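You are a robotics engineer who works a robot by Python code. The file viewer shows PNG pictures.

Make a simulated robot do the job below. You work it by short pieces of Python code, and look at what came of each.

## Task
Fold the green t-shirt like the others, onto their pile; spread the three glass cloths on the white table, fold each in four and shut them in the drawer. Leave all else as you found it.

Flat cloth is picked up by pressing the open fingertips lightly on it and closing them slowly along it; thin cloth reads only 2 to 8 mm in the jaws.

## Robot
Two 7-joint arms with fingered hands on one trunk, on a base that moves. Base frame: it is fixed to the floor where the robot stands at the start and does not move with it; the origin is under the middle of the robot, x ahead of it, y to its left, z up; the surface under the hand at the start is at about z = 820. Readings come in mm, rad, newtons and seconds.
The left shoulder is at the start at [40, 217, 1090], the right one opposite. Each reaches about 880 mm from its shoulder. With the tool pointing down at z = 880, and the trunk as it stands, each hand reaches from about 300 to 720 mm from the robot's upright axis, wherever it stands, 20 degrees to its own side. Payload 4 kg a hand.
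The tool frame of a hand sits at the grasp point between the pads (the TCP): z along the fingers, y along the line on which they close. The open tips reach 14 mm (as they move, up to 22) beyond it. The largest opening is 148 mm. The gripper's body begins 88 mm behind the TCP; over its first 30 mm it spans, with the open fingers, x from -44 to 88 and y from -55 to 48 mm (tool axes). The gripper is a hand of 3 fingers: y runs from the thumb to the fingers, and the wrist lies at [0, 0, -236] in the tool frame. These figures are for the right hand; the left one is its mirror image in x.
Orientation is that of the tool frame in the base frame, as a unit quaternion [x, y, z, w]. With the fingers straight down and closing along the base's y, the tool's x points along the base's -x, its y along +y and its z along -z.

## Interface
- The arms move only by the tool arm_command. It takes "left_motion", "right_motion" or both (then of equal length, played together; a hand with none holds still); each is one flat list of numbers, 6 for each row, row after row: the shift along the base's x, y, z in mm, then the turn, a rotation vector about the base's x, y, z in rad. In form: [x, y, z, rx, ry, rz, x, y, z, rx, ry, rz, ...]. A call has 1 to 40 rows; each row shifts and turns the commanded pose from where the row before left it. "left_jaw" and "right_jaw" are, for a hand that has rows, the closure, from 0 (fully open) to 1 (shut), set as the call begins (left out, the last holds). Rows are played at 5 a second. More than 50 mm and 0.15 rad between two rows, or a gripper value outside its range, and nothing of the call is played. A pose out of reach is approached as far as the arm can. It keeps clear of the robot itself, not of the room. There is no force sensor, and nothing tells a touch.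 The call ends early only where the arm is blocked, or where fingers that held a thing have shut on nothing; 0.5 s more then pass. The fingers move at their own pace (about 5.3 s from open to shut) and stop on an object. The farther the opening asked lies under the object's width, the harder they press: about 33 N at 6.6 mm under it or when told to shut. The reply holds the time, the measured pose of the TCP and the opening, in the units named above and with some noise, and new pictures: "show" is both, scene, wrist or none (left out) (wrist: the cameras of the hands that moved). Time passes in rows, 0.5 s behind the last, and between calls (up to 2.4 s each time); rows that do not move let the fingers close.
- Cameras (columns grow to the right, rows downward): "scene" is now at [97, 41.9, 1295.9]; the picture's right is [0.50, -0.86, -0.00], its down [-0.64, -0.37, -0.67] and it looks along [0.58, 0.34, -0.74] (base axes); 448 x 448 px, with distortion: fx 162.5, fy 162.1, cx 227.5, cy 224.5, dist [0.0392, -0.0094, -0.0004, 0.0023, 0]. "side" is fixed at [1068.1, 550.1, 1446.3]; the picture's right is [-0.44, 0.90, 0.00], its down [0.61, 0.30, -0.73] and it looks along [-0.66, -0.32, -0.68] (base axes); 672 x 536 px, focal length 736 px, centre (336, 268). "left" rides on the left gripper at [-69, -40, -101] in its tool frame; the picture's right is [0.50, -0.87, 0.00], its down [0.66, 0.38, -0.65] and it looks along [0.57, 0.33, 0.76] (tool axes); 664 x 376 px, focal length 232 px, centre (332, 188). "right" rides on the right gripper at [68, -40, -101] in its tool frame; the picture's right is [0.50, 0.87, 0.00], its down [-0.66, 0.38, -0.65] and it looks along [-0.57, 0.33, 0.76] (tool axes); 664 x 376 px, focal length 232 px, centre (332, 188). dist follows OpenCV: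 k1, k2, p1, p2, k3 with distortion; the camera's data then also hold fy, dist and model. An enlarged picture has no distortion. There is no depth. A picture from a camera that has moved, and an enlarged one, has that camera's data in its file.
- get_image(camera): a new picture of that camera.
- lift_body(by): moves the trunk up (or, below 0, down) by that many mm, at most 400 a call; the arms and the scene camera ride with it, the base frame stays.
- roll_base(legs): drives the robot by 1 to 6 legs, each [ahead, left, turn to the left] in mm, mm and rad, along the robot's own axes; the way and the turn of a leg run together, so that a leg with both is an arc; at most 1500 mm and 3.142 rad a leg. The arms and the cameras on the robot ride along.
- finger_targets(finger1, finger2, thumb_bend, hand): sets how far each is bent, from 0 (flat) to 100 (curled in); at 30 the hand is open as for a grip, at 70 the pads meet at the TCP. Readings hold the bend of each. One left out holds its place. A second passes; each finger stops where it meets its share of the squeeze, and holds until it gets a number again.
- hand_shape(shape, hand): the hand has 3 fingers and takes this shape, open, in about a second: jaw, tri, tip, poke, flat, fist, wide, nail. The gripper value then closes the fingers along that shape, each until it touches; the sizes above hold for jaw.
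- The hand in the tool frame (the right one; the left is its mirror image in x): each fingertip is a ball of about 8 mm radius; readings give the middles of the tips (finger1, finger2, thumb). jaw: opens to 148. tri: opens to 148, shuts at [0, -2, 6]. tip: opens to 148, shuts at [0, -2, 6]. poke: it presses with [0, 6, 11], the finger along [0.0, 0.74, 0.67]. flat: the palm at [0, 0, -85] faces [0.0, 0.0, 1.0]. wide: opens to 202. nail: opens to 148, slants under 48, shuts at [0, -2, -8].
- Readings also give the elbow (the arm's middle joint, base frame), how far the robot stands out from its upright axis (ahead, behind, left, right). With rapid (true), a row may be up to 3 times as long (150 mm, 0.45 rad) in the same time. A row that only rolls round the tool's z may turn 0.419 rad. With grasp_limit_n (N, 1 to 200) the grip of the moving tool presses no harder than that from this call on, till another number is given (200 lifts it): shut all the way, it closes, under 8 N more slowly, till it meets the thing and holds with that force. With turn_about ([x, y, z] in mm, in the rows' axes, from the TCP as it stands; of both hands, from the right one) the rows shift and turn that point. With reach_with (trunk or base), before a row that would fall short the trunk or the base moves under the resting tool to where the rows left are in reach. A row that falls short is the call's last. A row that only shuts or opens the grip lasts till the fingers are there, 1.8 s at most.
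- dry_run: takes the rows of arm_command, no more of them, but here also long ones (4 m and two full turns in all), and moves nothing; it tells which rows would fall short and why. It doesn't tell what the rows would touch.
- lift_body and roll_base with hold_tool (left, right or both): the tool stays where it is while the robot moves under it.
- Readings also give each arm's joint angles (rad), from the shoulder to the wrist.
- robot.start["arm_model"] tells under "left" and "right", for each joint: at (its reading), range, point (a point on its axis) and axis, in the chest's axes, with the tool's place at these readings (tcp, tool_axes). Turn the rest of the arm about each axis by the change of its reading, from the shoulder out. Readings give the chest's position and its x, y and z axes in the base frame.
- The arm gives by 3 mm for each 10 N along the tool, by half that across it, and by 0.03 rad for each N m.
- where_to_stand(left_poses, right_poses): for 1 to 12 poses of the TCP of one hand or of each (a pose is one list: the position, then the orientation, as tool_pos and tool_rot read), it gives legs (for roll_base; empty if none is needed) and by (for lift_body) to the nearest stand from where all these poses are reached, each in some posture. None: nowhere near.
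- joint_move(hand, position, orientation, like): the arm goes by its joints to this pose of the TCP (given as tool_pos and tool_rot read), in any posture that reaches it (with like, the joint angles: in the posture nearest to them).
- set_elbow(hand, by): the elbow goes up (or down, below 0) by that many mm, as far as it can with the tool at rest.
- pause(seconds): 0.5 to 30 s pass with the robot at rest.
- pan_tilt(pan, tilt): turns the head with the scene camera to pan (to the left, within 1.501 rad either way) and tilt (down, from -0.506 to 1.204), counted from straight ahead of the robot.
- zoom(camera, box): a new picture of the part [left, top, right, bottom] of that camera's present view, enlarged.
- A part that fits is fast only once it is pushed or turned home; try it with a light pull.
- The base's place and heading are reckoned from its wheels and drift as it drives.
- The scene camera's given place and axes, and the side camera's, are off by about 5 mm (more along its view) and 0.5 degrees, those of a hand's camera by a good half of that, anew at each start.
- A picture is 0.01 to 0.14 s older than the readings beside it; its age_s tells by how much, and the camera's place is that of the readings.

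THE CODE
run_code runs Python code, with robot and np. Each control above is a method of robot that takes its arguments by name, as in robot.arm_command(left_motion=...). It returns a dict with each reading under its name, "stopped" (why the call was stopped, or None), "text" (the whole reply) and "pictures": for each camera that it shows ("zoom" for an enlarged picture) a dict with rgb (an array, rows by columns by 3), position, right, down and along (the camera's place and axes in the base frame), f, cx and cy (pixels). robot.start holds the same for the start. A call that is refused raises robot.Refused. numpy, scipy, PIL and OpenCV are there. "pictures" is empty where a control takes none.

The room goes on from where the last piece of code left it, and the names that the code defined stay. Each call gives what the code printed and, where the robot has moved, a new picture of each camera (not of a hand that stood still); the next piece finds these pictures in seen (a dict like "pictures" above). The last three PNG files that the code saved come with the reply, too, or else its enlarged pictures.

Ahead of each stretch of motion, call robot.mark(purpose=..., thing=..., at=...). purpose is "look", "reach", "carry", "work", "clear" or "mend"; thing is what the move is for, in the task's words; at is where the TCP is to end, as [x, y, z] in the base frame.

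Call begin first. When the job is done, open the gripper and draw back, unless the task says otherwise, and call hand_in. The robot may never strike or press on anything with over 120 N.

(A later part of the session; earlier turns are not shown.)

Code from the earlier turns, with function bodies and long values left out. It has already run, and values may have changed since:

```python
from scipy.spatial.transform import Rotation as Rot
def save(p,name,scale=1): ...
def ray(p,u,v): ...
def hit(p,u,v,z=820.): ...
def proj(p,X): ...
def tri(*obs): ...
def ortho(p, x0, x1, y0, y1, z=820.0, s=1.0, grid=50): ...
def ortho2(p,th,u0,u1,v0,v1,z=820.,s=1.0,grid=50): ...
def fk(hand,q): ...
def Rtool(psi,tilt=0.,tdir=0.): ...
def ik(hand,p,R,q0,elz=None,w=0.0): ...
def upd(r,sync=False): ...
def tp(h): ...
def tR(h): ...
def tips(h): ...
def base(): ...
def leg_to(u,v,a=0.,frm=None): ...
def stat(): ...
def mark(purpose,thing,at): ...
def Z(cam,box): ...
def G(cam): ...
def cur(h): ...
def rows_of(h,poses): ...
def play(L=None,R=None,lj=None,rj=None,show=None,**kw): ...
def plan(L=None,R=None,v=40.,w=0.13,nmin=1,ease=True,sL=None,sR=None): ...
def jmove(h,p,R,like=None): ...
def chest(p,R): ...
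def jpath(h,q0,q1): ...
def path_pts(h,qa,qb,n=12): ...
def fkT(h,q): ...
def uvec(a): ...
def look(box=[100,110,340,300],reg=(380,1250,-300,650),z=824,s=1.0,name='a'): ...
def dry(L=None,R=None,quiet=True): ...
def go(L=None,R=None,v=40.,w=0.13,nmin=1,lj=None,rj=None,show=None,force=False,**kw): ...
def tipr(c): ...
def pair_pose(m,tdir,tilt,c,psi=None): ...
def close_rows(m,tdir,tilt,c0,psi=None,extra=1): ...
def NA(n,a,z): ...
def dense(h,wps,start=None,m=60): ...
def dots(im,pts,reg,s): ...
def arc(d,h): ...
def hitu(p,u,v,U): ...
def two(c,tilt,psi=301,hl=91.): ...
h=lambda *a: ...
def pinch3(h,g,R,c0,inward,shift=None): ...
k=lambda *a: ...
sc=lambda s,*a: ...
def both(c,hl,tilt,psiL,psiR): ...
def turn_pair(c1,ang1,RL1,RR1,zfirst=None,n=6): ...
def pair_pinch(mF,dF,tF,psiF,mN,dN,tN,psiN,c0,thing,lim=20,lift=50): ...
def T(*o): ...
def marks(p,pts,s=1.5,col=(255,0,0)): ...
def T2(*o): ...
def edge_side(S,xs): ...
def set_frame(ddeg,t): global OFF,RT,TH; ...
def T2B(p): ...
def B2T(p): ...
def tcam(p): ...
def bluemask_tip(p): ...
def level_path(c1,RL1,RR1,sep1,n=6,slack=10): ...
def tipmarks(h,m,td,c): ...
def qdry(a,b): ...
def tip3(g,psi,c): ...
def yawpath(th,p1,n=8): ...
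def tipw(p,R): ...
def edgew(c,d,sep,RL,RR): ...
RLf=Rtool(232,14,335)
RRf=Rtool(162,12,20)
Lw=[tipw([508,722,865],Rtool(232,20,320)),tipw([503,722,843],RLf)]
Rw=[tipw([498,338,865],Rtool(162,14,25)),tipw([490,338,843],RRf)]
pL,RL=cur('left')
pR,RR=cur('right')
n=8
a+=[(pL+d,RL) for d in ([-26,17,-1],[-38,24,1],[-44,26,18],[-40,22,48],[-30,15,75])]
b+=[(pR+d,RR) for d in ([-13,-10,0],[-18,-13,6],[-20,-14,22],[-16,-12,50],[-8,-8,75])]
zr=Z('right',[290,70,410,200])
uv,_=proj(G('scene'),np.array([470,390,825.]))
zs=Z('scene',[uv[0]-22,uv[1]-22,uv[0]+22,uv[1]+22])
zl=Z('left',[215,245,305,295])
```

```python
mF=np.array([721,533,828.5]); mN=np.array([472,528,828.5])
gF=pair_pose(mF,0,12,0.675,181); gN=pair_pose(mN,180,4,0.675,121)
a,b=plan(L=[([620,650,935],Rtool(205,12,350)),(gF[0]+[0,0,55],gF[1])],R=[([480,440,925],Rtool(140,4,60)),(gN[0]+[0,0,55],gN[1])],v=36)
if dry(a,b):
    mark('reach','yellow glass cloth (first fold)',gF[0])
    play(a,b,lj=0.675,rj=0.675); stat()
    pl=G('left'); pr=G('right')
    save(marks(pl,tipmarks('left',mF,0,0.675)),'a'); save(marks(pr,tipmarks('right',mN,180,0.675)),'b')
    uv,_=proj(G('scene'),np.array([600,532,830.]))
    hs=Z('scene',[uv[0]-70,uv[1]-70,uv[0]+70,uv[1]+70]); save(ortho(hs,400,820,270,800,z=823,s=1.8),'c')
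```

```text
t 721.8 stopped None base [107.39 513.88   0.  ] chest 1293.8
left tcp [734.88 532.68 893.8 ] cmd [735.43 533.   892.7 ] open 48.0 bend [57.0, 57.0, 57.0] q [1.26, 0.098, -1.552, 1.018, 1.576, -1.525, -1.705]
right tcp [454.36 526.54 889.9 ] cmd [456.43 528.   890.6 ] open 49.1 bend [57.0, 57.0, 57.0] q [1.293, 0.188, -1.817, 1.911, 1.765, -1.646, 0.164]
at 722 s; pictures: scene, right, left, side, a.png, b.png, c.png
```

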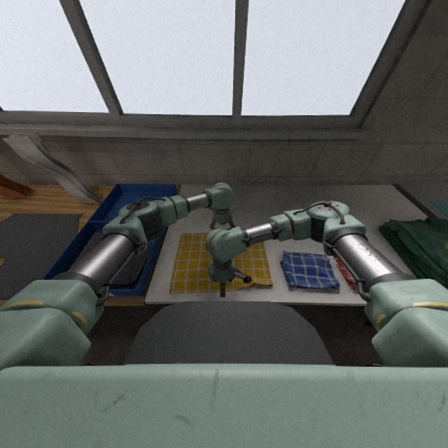

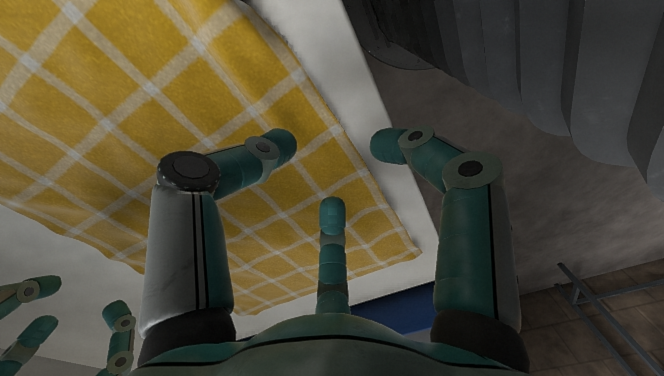

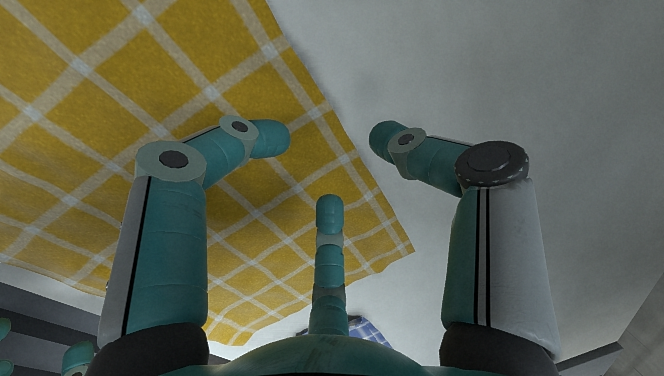

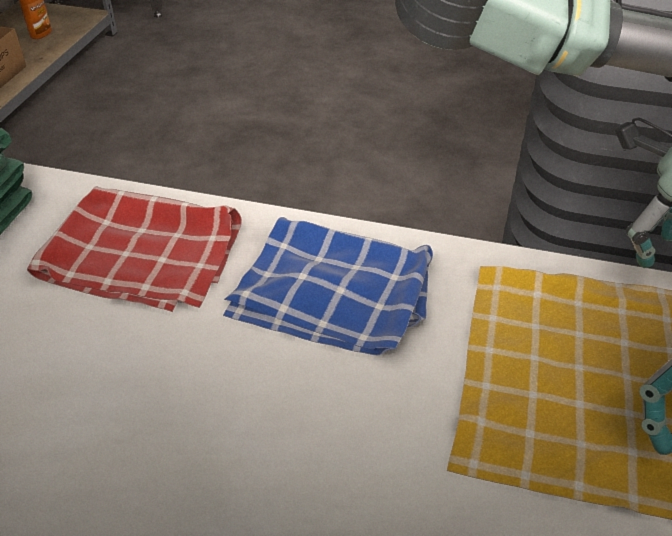

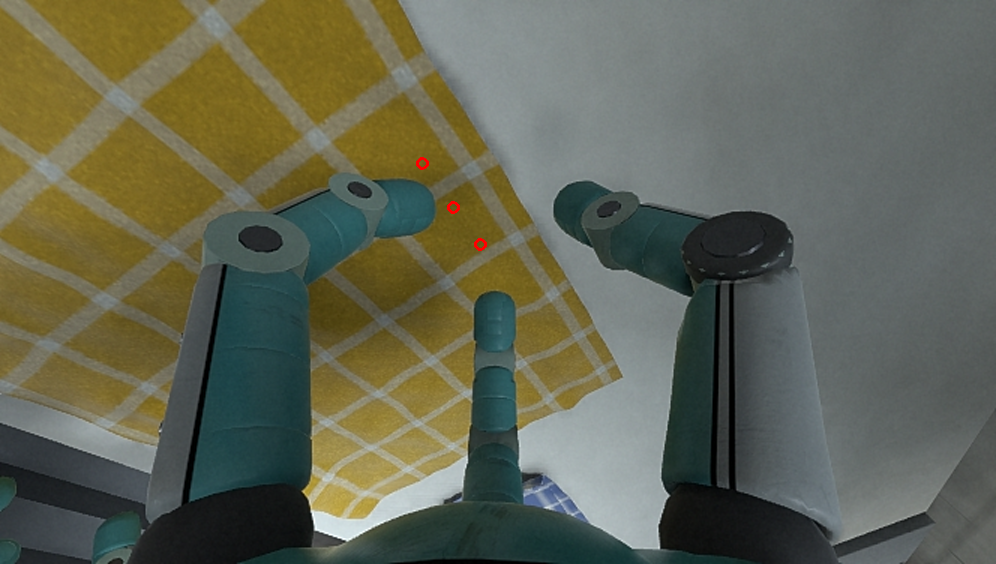

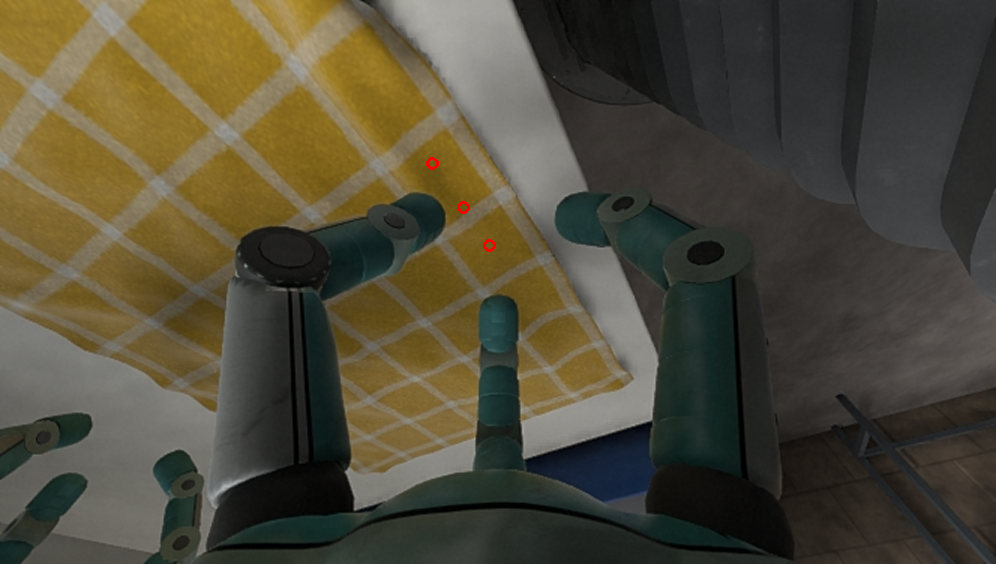

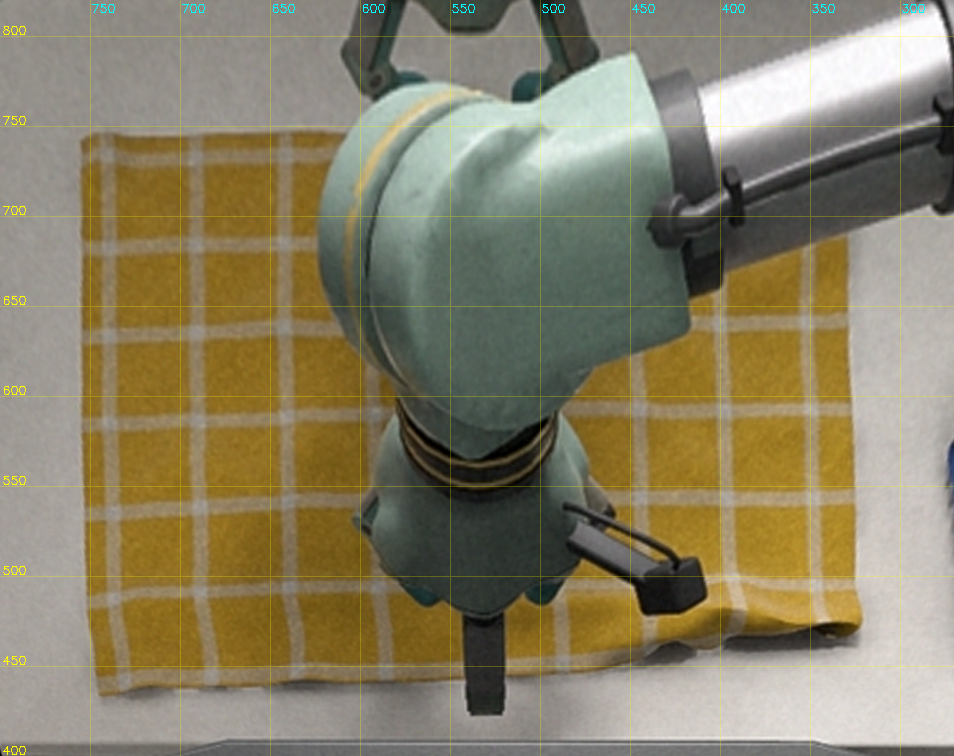

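```python
sF=hit(pl,447/1.5,190/1.5,823); sN=hit(pr,472/1.5,217/1.5,823); print(sF,sN, hit(pl,497/1.5,160/1.5,823),hit(pr,514/1.5,190/1.5,823))
mF=np.array([721,sF[1]-13,828.5]); mN=np.array([473,sN[1]-12,828.8]); print(mF,mN)
pair_pinch(mF,0,12,181,mN,180,4,121,0.675,'yellow glass cloth',lim=22,lift=55)
save(G('left'),'a',1.5); save(G('right'),'b',1.5)
```

```text
[723.56 543.25 823.  ] [470.79 534.81 823.  ] [753.67 542.19 823.  ] [443.85 532.77 823.  ]
[721.   530.25 828.5 ] [473.   522.81 828.8 ]
[[720.52 558.67 830.36]
 [721.71 502.98 830.77]
 [768.56 530.86 839.92]] [[422.49 519.75 832.05]
 [470.77 549.62 829.86]
 [470.76 494.47 830.22]]
t 726.4 stopped None base [107.29 513.9    0.  ] chest 1293.9
left tcp [722.92 529.75 838.2 ] cmd [723.67 530.25 835.2 ] open 0.0 bend [71.0, 70.0, 70.0] q [1.164, 0.066, -1.564, 0.939, 1.473, -1.419, -1.758]
right tcp [467.09 520.92 835.7 ] cmd [469.43 522.81 835.06] open 6.7 bend [72.0, 67.0, 67.0] q [1.182, 0.197, -1.831, 1.775, 1.651, -1.588, 0.03]
t 728.6 stopped None base [107.39 513.88   0.  ] chest 1293.8
left tcp [722.46 530.03 891.3 ] cmd [723.67 530.25 890.2 ] open 0.0 bend [70.0, 70.0, 70.0] q [1.244, 0.119, -1.545, 1.091, 1.557, -1.552, -1.644]
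right tcp [466.98 522.06 889.2 ] cmd [469.43 522.81 890.06] open 6.9 bend [72.0, 67.0, 67.0] q [1.302, 0.202, -1.819, 1.88, 1.772, -1.628, 0.112]
at 729 s; pictures: scene, right, left, side, a.png, b.png
```

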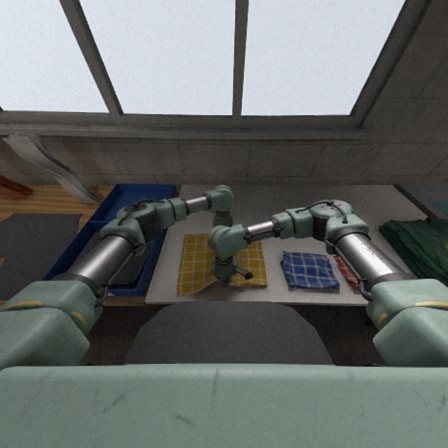

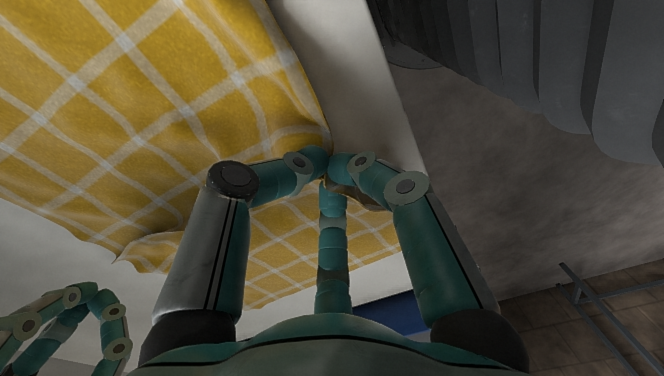

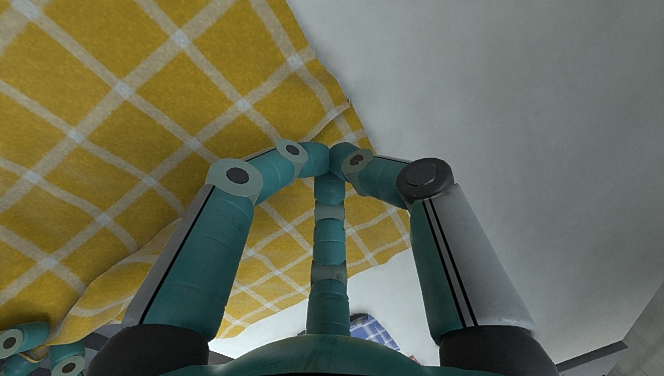

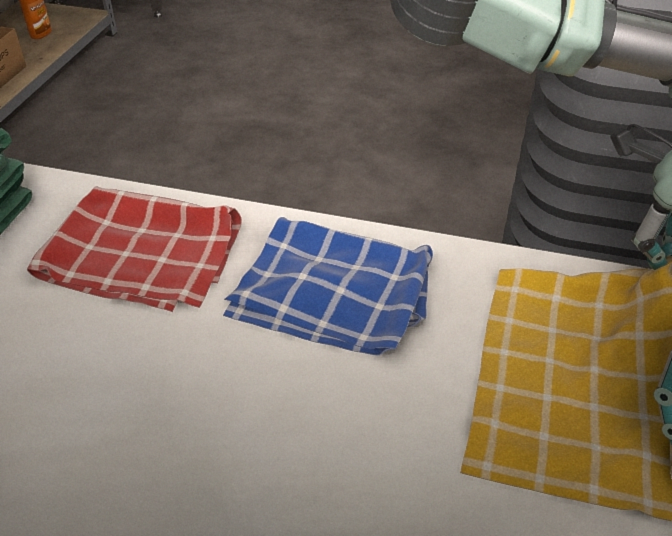

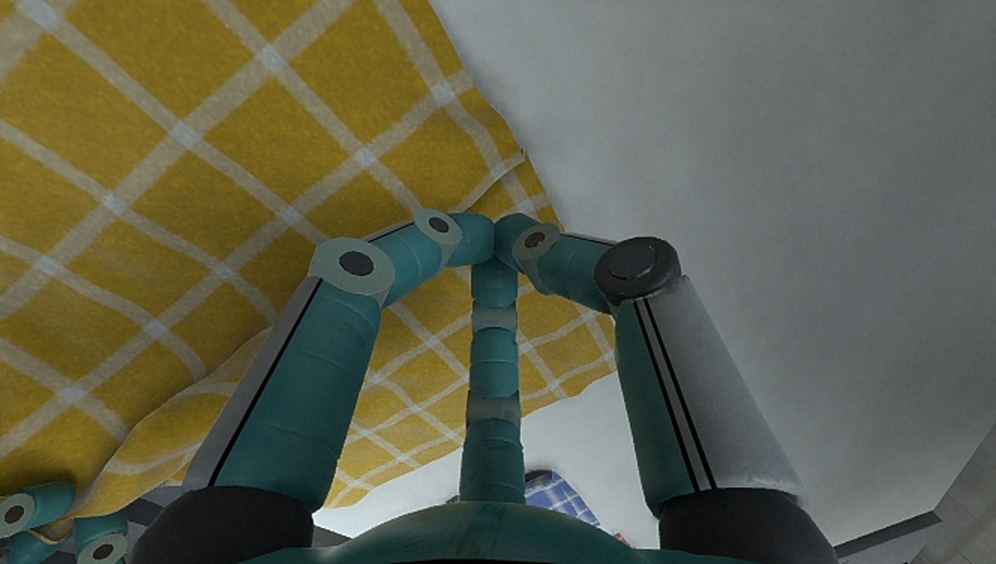

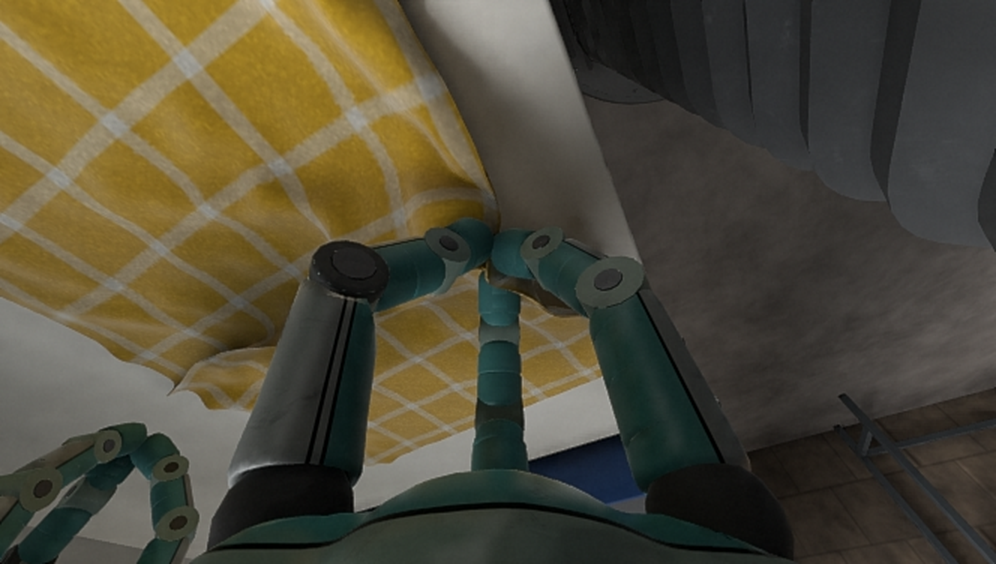

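```python
zl=Z('left',[250,60,420,170]); save(zl,'a',1.5)
zr=Z('right',[70,215,200,295]); save(zr,'b',1.5)
pl=G('left'); pr=G('right')
print(T2((pl,1.5,523,152),(pr,1.5,172,392)))
```

```text
(array([754.3, 537.4, 825.5]), [0.1, 0.1])
at 729 s; pictures: a.png, b.png
```

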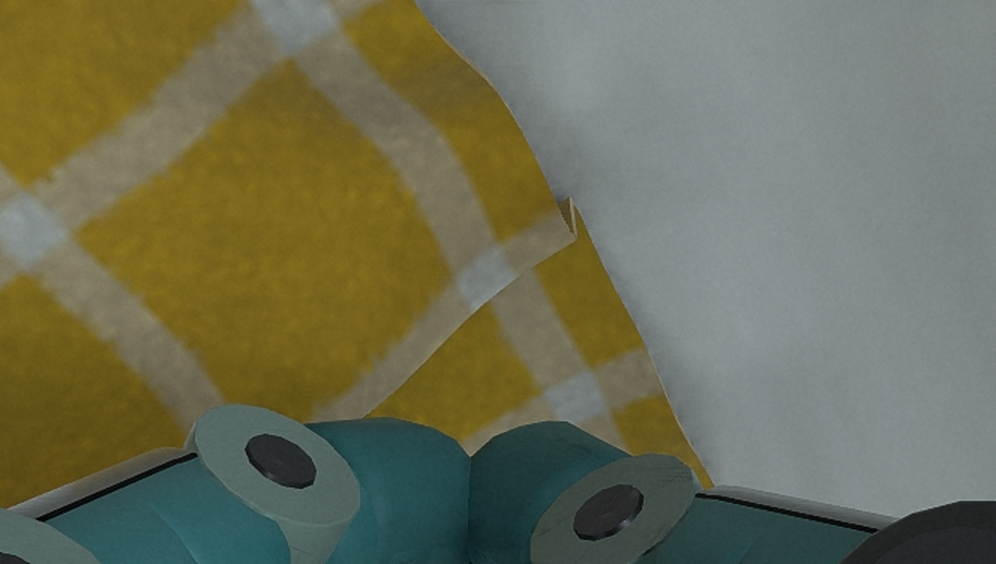

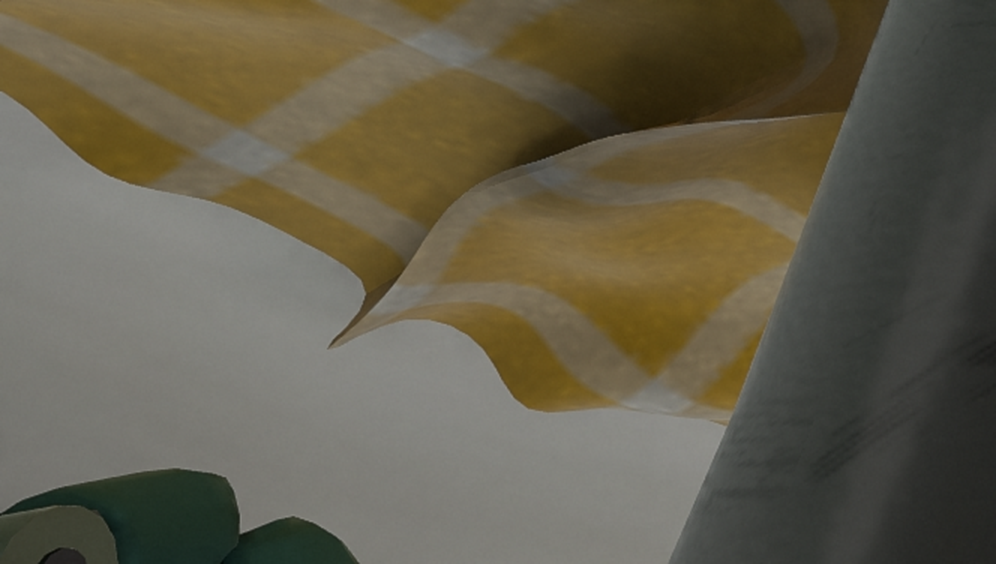

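```python
s0=T2((zl,1.5,487,280),(zr,1.5,405,297)); s1=hit(zl,570/1.5,397/1.5,823); print(s0,s1)
m_v=(s0[0][1]+s1[1])/2+11.4; print(m_v)
mF=np.array([719,m_v,827.0]); c0=0.66
gF=pair_pose(mF,0,9,c0,181)
mark('mend','yellow glass cloth (first fold)',gF[0])
a,_=plan(L=[(gF[0]+[0,0,24],gF[1])],v=5,nmin=8); a+=[(gF[0]+[0,0,z],gF[1]) for z in (18,11,4,0)]
play(a,None,lj=c0); print(tips('left'))
zl2=Z('left',[230,80,440,210]); save(zl2,'a',1.5)
```

```text
(array([739.1, 536.1, 826.5]), [0.3, 0.3]) [741.31 510.71 823.  ]
534.805928375485
[[717.57 563.65 830.16]
 [719.2  505.76 830.54]
 [767.12 534.34 838.16]]
at 732 s; pictures: scene, left, side, a.png
```

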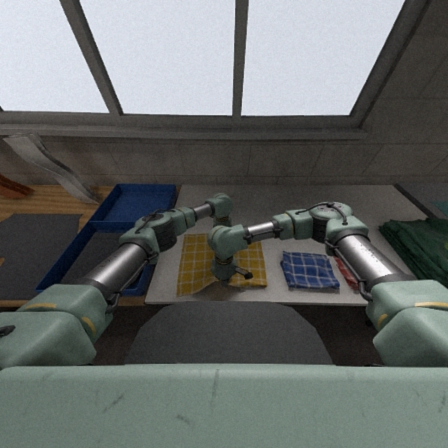

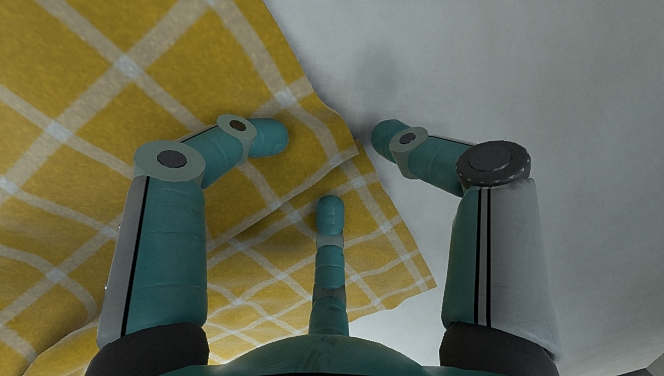

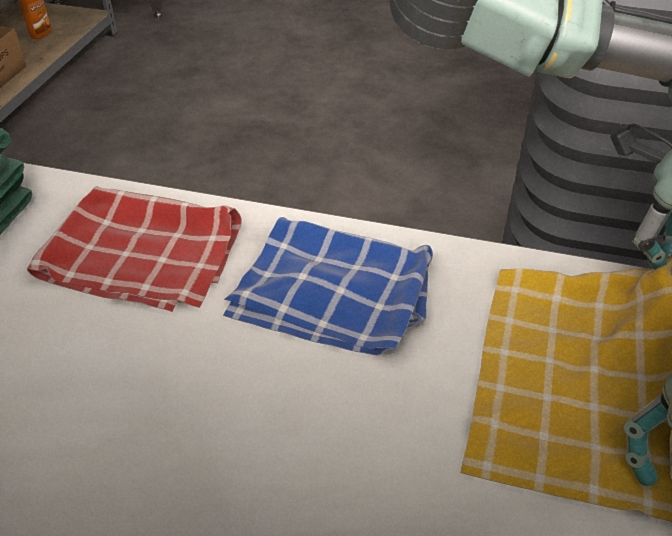

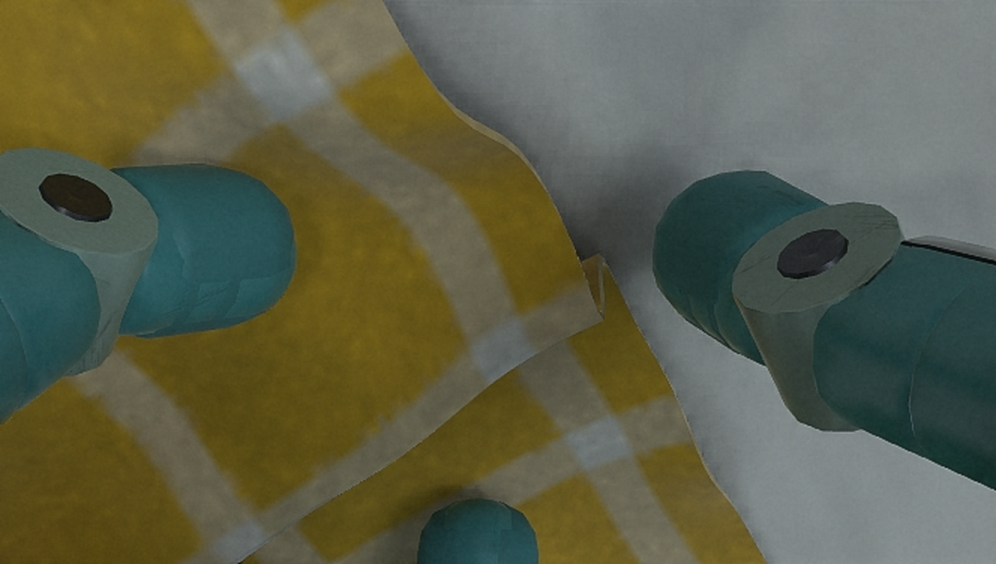

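```python
ca=close_rows(mF,0,9,c0,181,extra=2)
mark('work','yellow glass cloth (pinch)',ca[-1][0])
play(ca,None,lj=1,grasp_limit_n=22); stat()
zl2=Z('left',[230,80,440,210]); save(zl2,'a',1.5)
zr=Z('right',[70,215,200,295]); save(zr,'b',1.5)
```

```text
t 734.4 stopped None base [107.39 513.88   0.  ] chest 1293.7
left tcp [723.1  533.78 837.2 ] cmd [722.01 534.81 833.55] open 0.0 bend [70.0, 68.0, 70.0] q [1.173, 0.052, -1.56, 0.878, 1.536, -1.433, -1.812]
right tcp [466.67 522.01 889.2 ] cmd [469.43 522.81 890.06] open 6.9 bend [72.0, 67.0, 67.0] q [1.286, 0.206, -1.798, 1.878, 1.773, -1.655, 0.115]
at 734 s; pictures: scene, left, side, a.png, b.png
```

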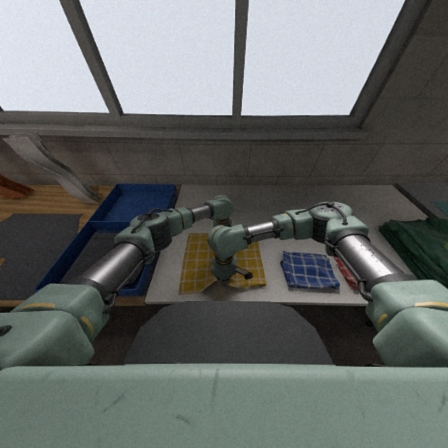

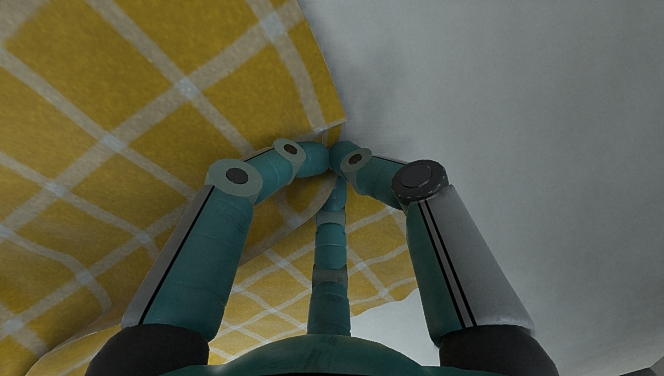

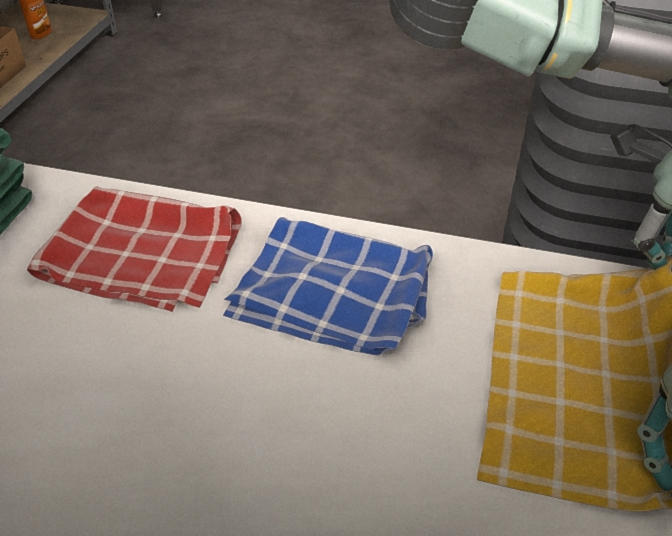

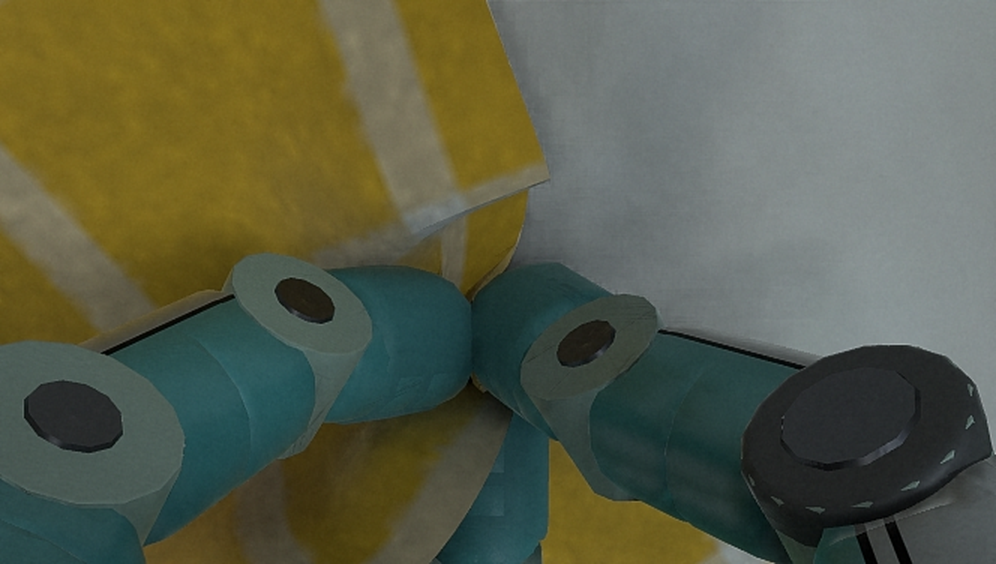

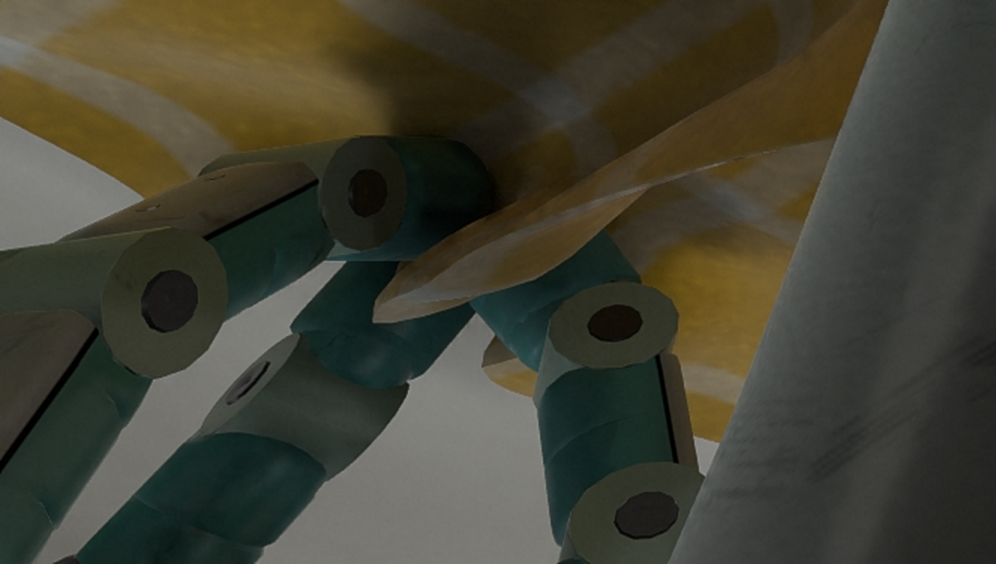

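```python
pL,RL=cur('left'); pR,RR=cur('right')
mark('work','yellow glass cloth (first fold)',pL+[0,0,240])
go(L=[(pL+[0,0,58],RL)],v=20); stat()
save(Z('left',[230,80,440,210]),'a',1.5)
Lw,Rw,hl=turn_pair([745,500,1085],90,Rtool(270,22,0),Rtool(210,22,0),zfirst=1040)
a,b=plan(L=Lw,R=Rw,v=28,w=0.1); print(hl,len(a),dry(a,b))
```

```text
t 735.7 stopped None base [107.39 513.88   0.  ] chest 1293.6
left tcp [721.16 534.31 892.  ] cmd [722.01 534.81 891.55] open 0.0 bend [70.0, 68.0, 70.0] q [1.255, 0.11, -1.543, 1.044, 1.621, -1.573, -1.684]
right tcp [466.98 522.06 889.1 ] cmd [469.43 522.81 890.06] open 6.9 bend [72.0, 67.0, 67.0] q [1.286, 0.206, -1.798, 1.88, 1.773, -1.655, 0.117]
126.4342871540449 23 True
at 736 s; pictures: scene, left, side, a.png
```

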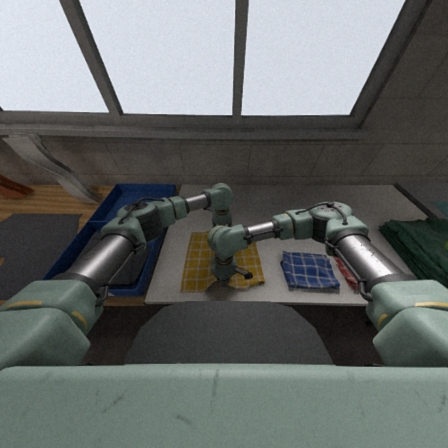

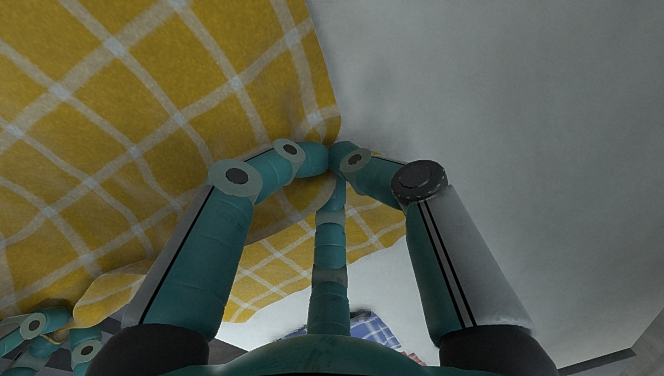

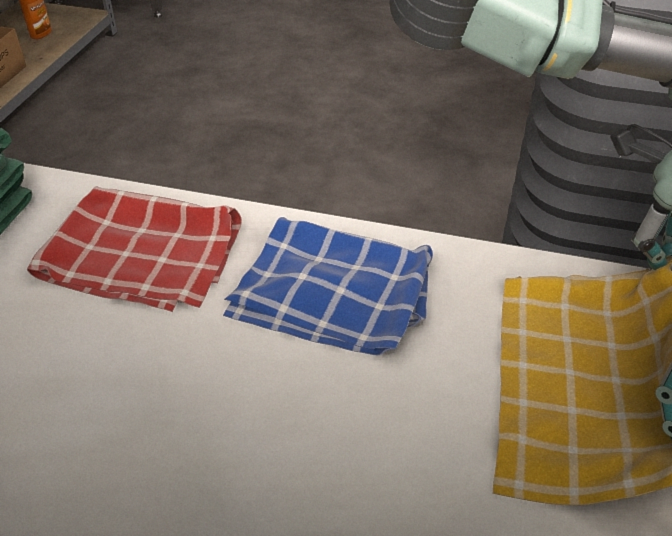

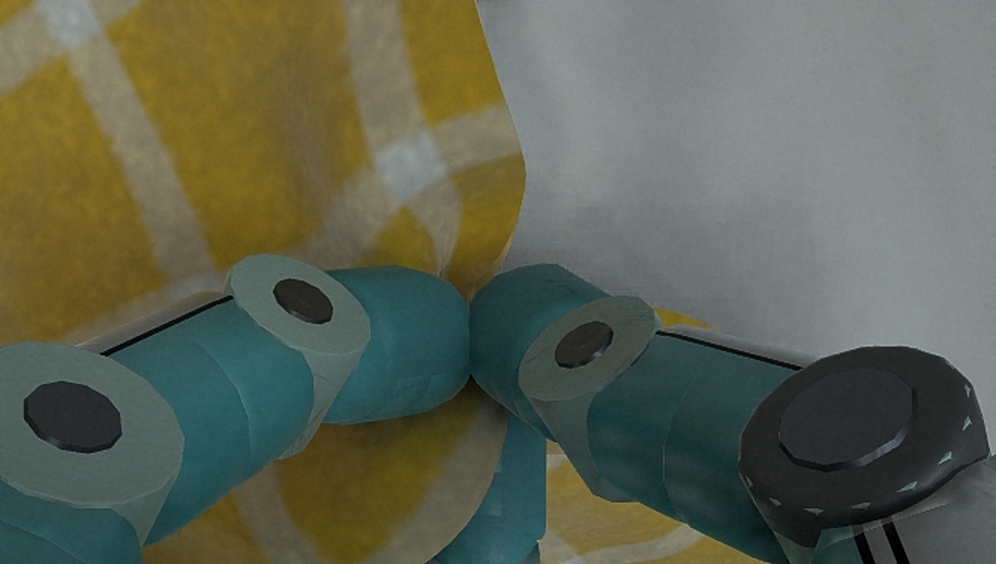

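```python
def widen(Lw,Rw,dh):
    n=len(Lw); L2=[];R2=[]
    for i,(l,r) in enumerate(zip(Lw,Rw)):
        d=l[0]-r[0]; d[2]=0; d/=np.linalg.norm(d); s=(i+1)/n
        L2.append((l[0]+d*dh*s,l[1])); R2.append((r[0]-d*dh*s,r[1]))
    return L2,R2
Lw2,Rw2=widen(Lw,Rw,4)
a,b=plan(L=Lw2,R=Rw2,v=28,w=0.1)
if dry(a,b):
    play(a,b); stat()
    uv,_=proj(G('scene'),np.array([745,500,980.]))
    hs=Z('scene',[uv[0]-55,uv[1]-55,uv[0]+55,uv[1]+55]); save(hs,'a',2)
```

```text
t 741.8 stopped None base [107.39 513.88   0.  ] chest 1293.5
left tcp [ 744.16  630.51 1086.1 ] cmd [ 745.    630.43 1085.  ] open 0.0 bend [69.0, 68.0, 70.0] q [1.641, 0.447, -1.639, 1.515, 1.778, -1.623, 0.012]
right tcp [ 742.6   368.55 1084.1 ] cmd [ 745.    369.57 1085.  ] open 7.1 bend [72.0, 69.0, 67.0] q [1.379, 0.473, -1.213, 1.552, 1.707, -1.977, -2.042]
at 742 s; pictures: scene, right, left, side, a.png
```

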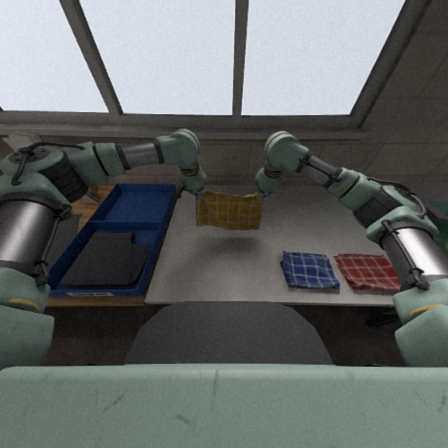

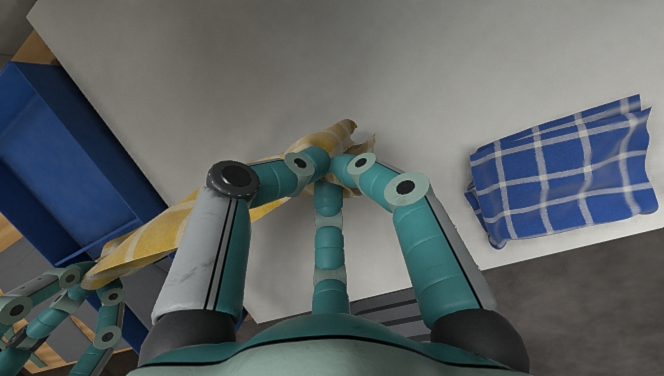

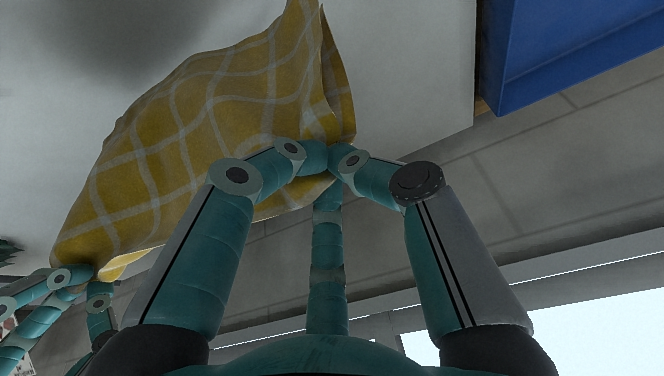

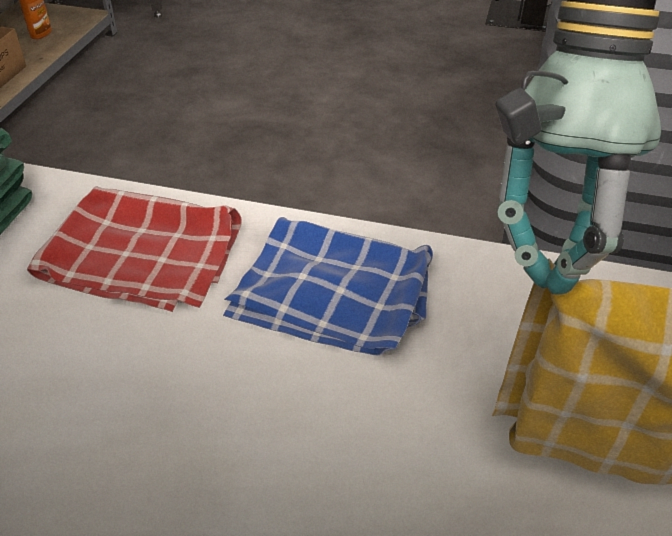

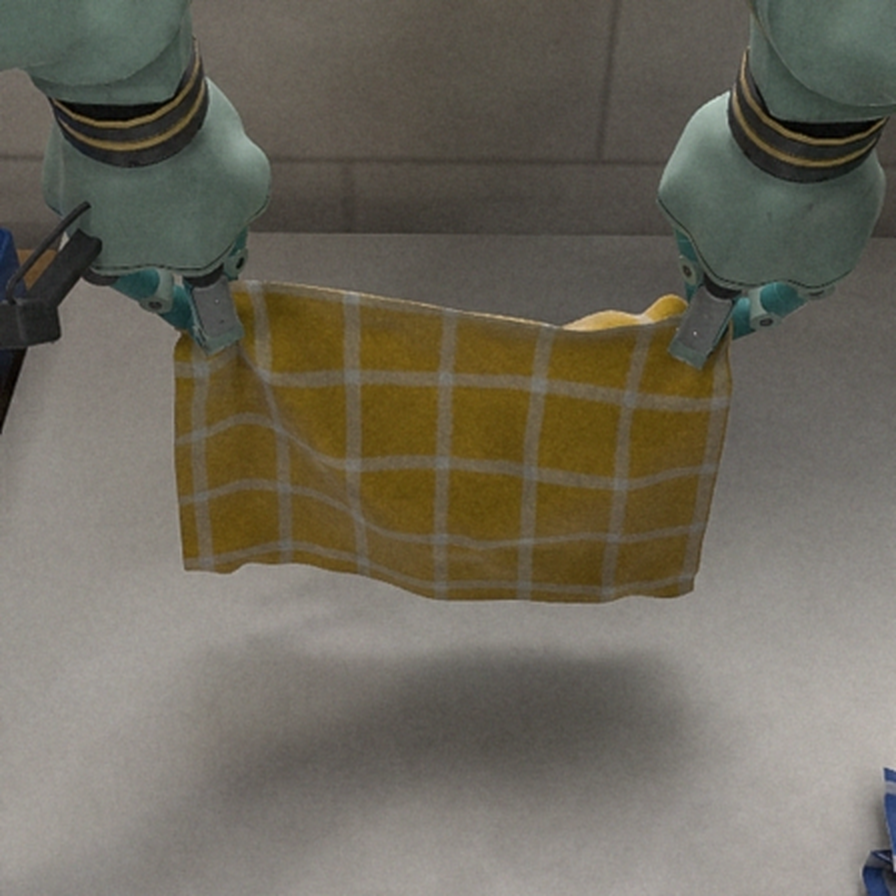

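```python
L1,R1=both([750,490,1065],137.5,24,270,210)
go(L=[L1],R=[R1],v=6); stat()
uv,_=proj(G('scene'),np.array([750,490,960.]))
hs=Z('scene',[uv[0]-55,uv[1]-55,uv[0]+55,uv[1]+55]); save(hs,'a',2)
save(Z('side',[400,230,672,536]),'b',1.5)
```

```text
t 744.3 stopped None base [107.39 513.88   0.  ] chest 1292.4
left tcp [ 748.61  626.91 1066.3 ] cmd [ 750.   627.5 1065. ] open 0.0 bend [69.0, 68.0, 70.0] q [1.602, 0.442, -1.646, 1.524, 1.693, -1.585, 0.037]
right tcp [ 747.59  351.97 1064.5 ] cmd [ 750.   352.5 1065. ] open 7.1 bend [72.0, 69.0, 67.0] q [1.312, 0.506, -1.175, 1.567, 1.62, -1.932, -2.1]
at 745 s; pictures: scene, right, left, side, a.png, b.png
```

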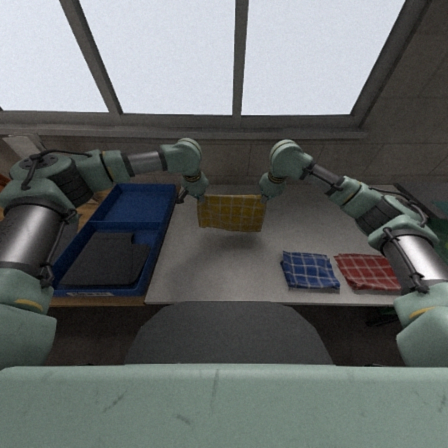

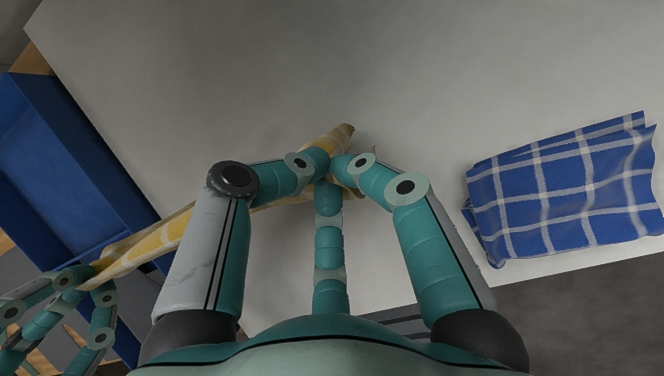

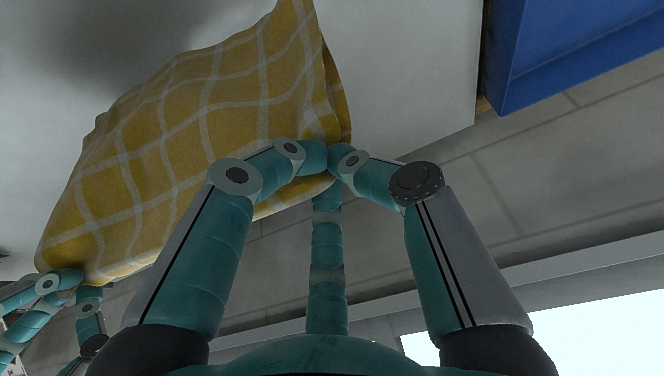

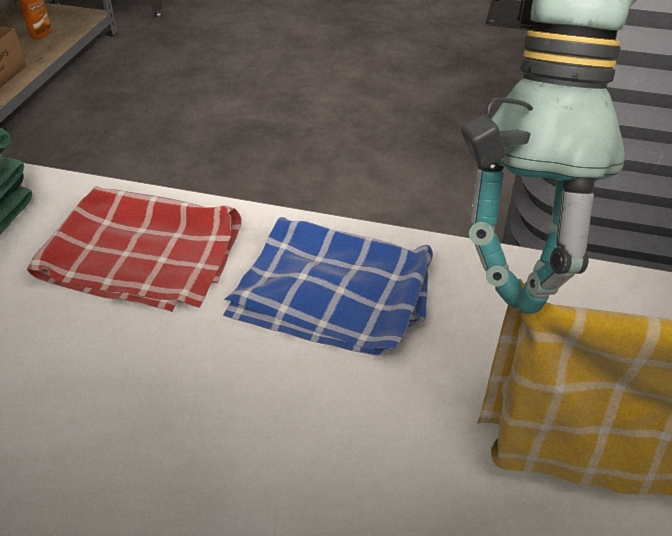

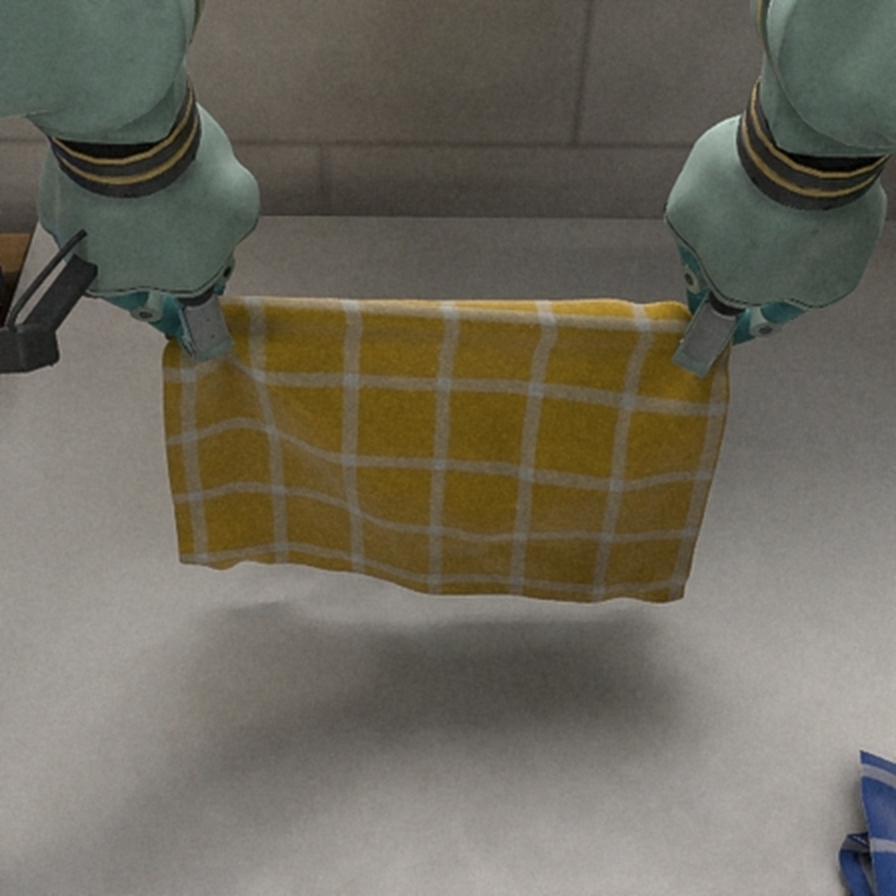

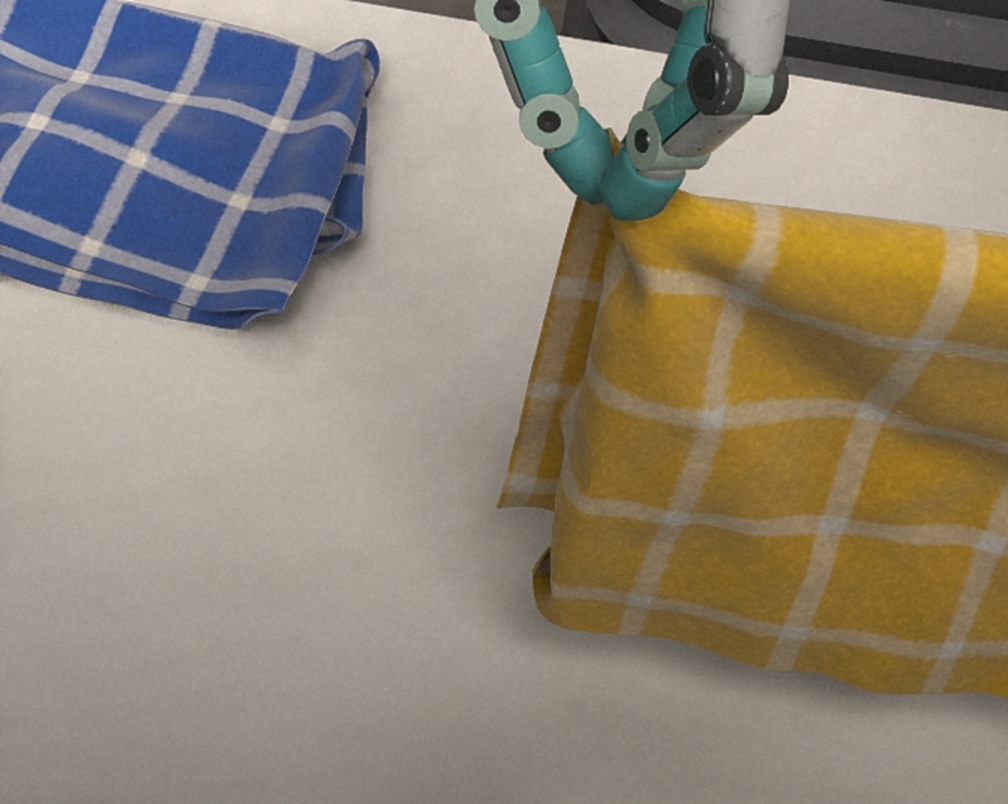

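```python
pR,RR=cur('right')
Rn=Rot.from_euler('z',np.radians(28)).as_matrix()@RR
tipR=pR+6*RR[:,2]
_,b=plan(R=[tipw(tipR+[0,-2,0],Rtool(238,24,10))],w=0.1)
if dry(None,b):
    play(None,b); stat()
    save(Z('side',[400,230,672,536]),'b',1.5)
    save(Z('right',[230,70,440,240]),'a',1.5)
```

```text
t 747.9 stopped None base [107.39 513.88   0.  ] chest 1292.4
left tcp [ 748.86  626.57 1066.2 ] cmd [ 750.   627.5 1065. ] open 0.0 bend [69.0, 68.0, 70.0] q [1.602, 0.44, -1.646, 1.524, 1.691, -1.583, 0.037]
right tcp [ 748.04  349.26 1063.8 ] cmd [ 750.04  350.08 1065.  ] open 6.7 bend [72.0, 69.0, 68.0] q [1.285, 0.534, -1.127, 1.567, 1.623, -1.871, -2.655]
at 749 s; pictures: scene, right, side, b.png, a.png
```

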